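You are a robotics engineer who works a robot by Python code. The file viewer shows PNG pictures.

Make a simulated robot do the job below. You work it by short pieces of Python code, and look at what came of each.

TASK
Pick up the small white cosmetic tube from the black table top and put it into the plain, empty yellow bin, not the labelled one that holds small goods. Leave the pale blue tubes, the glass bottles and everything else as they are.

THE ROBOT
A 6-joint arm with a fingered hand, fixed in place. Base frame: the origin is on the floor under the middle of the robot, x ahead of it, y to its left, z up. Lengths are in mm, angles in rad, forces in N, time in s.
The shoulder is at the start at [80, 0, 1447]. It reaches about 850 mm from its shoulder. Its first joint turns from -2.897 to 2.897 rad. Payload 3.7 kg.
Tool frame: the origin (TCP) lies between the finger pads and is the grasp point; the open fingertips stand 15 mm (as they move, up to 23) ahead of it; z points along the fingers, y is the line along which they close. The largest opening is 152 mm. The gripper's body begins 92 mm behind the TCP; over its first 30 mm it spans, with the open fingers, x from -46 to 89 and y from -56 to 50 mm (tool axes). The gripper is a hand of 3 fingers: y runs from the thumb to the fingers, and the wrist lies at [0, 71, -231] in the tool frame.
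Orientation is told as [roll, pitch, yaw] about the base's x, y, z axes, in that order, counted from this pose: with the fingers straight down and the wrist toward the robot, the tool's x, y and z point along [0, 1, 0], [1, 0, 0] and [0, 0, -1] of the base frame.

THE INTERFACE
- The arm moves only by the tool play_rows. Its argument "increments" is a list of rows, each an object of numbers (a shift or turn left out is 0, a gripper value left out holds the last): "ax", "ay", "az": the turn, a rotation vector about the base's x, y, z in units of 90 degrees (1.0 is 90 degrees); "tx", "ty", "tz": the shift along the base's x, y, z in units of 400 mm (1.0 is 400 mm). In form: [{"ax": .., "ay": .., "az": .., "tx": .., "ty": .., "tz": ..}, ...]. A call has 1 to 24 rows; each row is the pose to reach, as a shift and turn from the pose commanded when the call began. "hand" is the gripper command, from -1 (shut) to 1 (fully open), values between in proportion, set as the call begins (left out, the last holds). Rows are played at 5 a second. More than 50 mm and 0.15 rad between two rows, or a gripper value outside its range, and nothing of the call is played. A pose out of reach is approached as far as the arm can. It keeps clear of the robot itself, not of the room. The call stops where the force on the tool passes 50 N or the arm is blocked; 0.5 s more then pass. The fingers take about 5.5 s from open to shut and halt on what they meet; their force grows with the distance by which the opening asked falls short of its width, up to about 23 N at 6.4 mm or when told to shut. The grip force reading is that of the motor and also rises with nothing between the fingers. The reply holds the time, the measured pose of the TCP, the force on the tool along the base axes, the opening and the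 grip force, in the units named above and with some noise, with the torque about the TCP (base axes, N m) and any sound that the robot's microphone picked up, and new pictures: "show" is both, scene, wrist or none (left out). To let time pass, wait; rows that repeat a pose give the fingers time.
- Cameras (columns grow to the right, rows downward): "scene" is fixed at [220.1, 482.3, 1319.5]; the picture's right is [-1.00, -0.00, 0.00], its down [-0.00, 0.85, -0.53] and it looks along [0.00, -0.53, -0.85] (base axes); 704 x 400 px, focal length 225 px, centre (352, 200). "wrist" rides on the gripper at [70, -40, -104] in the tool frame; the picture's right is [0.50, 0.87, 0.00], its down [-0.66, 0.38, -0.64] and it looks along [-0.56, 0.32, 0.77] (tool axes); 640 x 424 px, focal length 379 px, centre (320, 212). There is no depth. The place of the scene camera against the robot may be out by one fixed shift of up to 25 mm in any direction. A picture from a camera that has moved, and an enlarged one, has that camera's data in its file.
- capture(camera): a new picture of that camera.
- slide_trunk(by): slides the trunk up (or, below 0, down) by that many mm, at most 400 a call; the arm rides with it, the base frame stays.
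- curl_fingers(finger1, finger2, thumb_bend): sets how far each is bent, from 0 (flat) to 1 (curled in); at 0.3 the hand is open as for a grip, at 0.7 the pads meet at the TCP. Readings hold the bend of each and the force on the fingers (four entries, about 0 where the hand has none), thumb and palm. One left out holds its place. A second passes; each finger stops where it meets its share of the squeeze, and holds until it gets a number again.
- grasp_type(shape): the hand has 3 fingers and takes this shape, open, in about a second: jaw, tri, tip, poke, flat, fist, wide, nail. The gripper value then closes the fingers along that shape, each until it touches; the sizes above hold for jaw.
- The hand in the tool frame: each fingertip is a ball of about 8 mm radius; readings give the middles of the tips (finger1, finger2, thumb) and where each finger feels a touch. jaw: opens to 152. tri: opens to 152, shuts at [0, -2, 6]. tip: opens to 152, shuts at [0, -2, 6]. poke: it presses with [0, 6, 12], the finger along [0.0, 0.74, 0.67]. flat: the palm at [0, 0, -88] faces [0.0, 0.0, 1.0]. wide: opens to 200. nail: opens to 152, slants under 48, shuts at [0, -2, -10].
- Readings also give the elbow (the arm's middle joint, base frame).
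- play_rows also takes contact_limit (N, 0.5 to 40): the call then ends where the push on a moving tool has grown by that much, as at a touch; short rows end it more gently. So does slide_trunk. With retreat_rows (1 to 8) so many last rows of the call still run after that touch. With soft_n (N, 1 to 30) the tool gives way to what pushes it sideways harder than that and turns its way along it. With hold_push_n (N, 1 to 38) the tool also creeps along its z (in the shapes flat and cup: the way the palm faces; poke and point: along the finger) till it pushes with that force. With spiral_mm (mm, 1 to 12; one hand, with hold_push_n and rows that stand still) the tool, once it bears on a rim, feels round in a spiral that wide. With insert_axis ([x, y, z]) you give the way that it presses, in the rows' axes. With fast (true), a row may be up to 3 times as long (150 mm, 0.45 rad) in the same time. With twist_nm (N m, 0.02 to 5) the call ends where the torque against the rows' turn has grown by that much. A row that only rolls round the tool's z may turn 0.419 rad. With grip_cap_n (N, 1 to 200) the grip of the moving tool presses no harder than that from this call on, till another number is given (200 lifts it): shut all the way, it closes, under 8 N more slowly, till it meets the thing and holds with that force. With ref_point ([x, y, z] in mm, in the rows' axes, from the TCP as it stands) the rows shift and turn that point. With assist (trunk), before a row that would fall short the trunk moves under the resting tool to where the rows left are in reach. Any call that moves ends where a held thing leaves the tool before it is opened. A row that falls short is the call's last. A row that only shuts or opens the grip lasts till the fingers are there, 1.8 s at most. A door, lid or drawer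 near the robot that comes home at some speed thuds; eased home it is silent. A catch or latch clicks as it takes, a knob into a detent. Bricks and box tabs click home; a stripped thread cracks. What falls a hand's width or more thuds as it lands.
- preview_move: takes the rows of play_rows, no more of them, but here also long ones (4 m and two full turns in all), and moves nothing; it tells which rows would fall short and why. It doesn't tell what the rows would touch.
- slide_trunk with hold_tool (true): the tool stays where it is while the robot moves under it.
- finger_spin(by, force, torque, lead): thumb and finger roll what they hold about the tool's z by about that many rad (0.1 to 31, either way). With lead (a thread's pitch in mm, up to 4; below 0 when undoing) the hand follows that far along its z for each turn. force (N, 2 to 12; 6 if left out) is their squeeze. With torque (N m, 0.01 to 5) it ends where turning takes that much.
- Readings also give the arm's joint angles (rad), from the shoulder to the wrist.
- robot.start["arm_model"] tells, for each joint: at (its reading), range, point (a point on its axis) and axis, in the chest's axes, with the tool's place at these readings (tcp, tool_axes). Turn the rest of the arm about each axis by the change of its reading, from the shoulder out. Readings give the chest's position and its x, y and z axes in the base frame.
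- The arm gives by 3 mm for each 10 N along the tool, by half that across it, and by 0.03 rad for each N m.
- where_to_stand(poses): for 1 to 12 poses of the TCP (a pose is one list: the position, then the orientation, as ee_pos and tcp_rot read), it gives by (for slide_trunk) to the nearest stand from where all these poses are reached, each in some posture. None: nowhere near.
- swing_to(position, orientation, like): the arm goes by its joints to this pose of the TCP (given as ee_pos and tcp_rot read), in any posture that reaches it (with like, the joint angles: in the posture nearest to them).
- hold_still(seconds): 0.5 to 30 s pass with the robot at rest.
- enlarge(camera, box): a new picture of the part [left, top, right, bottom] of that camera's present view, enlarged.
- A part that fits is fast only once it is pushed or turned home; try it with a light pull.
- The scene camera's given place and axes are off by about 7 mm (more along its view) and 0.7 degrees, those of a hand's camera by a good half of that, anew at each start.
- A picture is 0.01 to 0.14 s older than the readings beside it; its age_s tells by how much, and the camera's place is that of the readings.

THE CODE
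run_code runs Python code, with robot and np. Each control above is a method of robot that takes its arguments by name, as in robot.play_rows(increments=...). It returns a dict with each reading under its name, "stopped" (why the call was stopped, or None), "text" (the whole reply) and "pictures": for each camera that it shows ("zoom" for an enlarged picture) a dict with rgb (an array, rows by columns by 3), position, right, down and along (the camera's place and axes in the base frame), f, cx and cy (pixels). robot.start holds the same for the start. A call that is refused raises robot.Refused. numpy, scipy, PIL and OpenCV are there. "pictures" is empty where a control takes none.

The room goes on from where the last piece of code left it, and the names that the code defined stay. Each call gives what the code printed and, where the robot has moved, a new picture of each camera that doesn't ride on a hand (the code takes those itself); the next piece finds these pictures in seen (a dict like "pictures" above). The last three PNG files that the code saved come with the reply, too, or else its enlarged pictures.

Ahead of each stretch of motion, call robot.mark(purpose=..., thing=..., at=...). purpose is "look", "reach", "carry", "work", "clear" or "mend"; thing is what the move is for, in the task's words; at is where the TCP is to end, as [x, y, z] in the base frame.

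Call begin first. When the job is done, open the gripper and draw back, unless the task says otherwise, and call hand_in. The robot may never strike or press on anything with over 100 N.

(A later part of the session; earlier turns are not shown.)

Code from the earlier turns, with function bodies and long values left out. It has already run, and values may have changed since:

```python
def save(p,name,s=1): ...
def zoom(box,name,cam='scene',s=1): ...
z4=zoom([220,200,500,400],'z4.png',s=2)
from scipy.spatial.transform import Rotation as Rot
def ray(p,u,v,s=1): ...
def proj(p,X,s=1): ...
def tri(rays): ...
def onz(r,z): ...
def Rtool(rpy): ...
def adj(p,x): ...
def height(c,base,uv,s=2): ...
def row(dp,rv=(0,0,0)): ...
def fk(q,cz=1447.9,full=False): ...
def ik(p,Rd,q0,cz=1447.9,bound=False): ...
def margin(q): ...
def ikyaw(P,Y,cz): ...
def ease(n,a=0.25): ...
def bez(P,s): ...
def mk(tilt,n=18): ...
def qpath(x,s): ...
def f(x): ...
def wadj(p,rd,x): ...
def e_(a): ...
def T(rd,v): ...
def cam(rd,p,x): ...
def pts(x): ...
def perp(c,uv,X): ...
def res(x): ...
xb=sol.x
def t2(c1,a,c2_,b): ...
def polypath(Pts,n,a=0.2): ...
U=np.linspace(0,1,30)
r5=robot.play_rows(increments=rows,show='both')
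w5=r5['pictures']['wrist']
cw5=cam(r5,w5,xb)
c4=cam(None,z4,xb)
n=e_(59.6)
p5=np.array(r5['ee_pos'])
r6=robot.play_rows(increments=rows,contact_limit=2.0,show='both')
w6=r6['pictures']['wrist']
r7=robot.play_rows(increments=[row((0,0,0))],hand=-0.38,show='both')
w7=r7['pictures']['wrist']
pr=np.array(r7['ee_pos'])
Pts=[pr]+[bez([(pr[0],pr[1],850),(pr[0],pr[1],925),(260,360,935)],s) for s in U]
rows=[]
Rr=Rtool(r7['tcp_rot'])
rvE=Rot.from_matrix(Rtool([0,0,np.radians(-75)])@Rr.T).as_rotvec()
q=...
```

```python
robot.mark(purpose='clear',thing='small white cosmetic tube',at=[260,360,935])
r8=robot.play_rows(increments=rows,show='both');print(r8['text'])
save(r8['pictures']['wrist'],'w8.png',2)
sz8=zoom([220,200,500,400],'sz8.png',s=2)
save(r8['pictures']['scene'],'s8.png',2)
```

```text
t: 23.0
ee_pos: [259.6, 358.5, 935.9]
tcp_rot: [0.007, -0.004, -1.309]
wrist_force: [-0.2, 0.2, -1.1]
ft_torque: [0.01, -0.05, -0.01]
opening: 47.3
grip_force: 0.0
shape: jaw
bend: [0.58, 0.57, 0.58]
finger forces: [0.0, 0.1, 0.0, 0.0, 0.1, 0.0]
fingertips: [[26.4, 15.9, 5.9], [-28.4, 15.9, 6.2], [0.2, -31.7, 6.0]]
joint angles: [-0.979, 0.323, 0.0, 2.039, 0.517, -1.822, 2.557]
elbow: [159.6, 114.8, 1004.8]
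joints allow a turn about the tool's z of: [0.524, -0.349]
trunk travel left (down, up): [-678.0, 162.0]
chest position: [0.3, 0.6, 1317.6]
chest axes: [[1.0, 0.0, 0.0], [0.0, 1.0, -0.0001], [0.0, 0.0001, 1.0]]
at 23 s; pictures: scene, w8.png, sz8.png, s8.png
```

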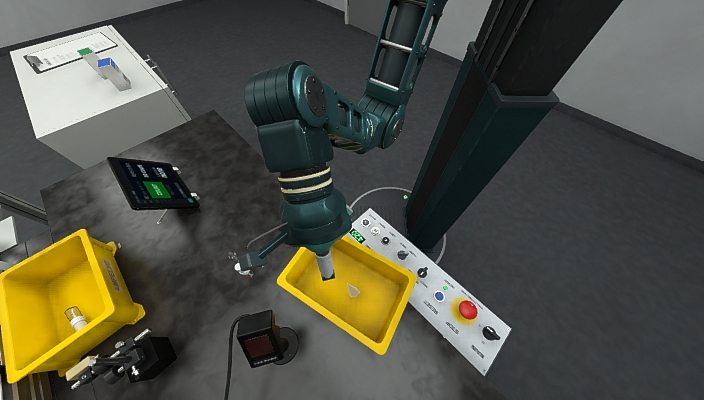

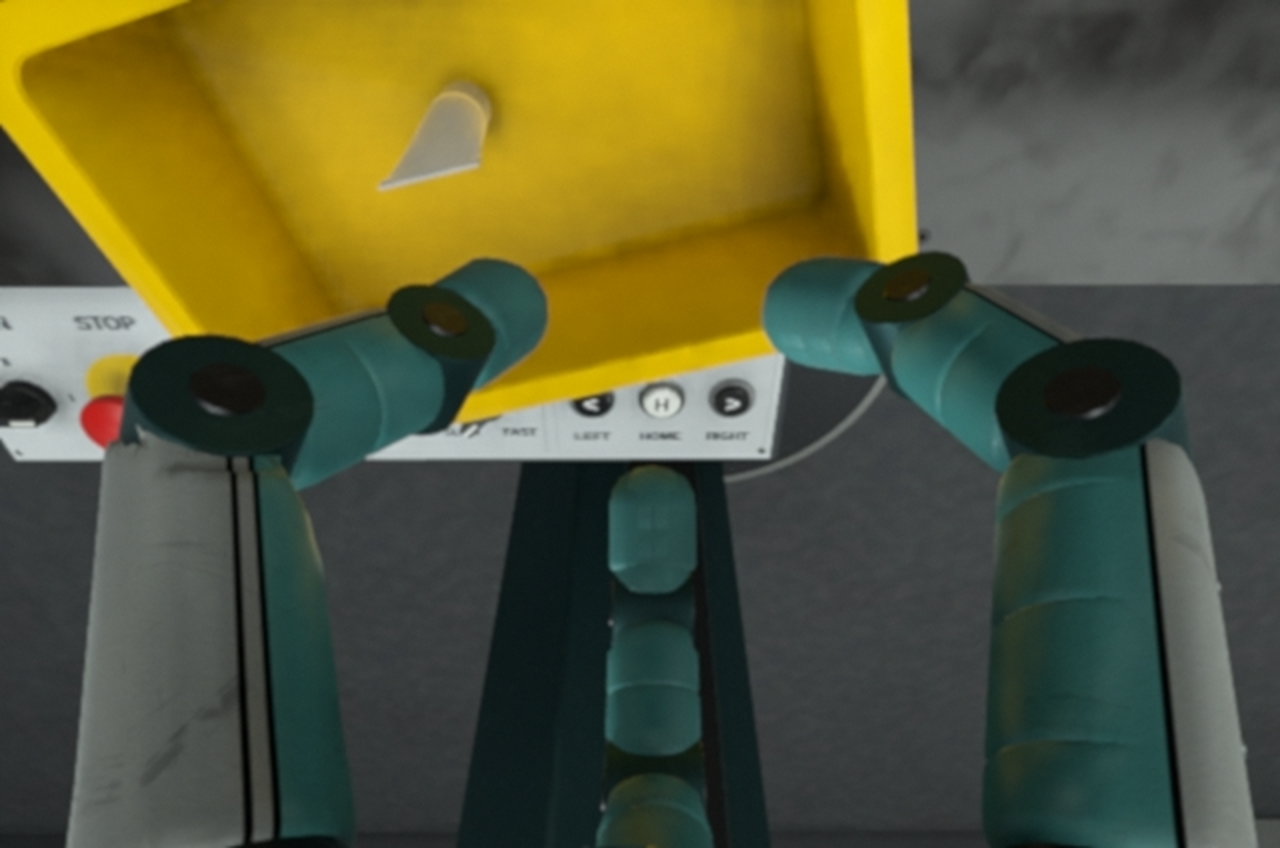

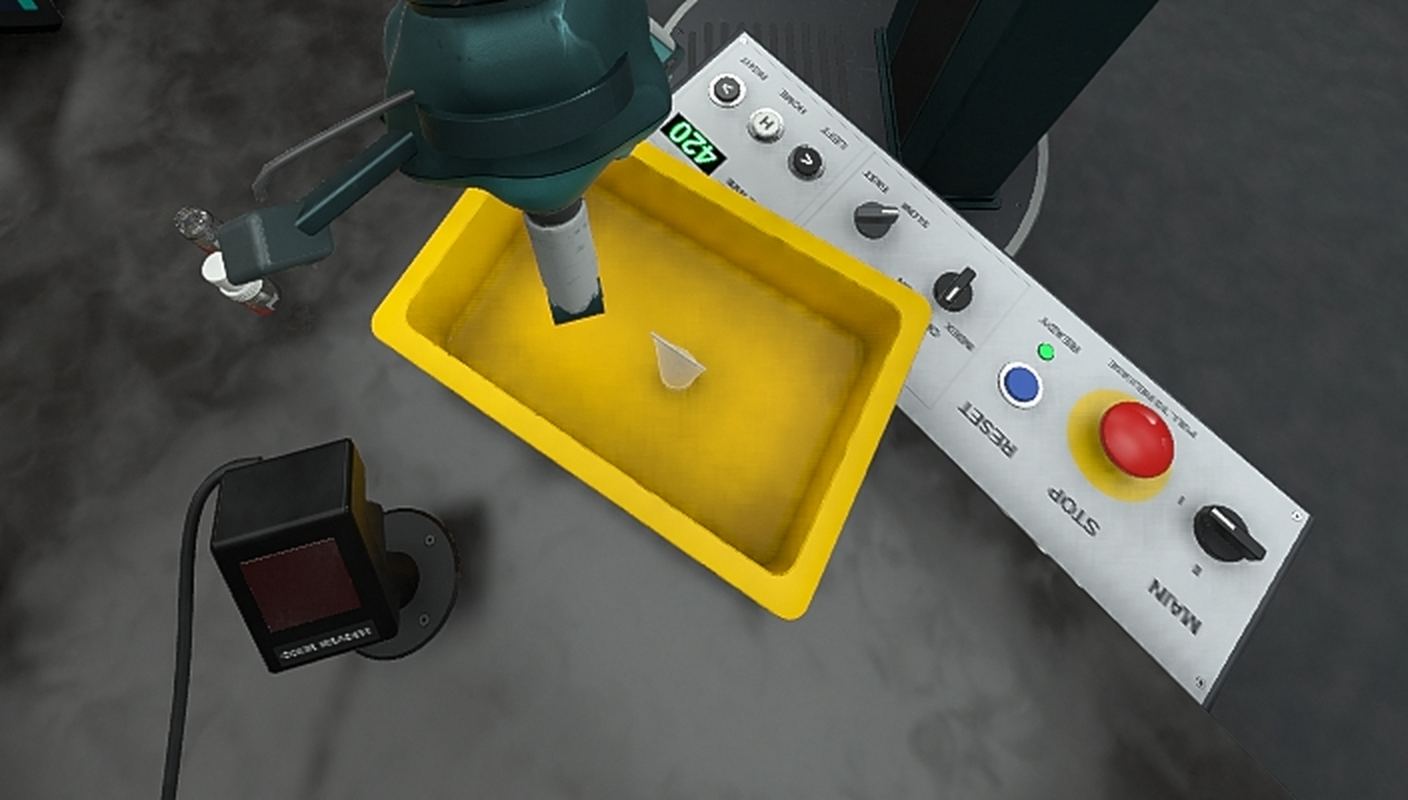

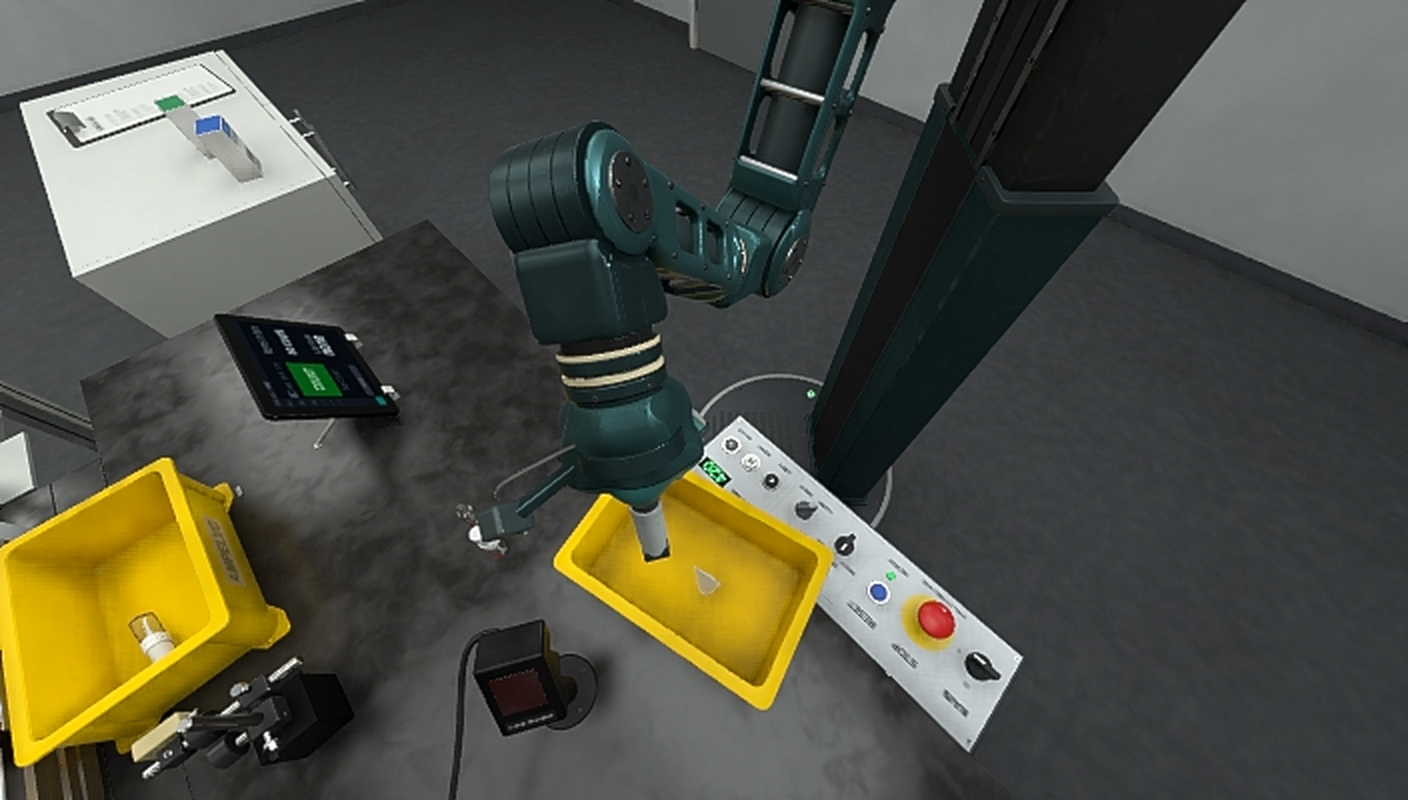

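Request:
hand_in()

```text
Handed in.
```

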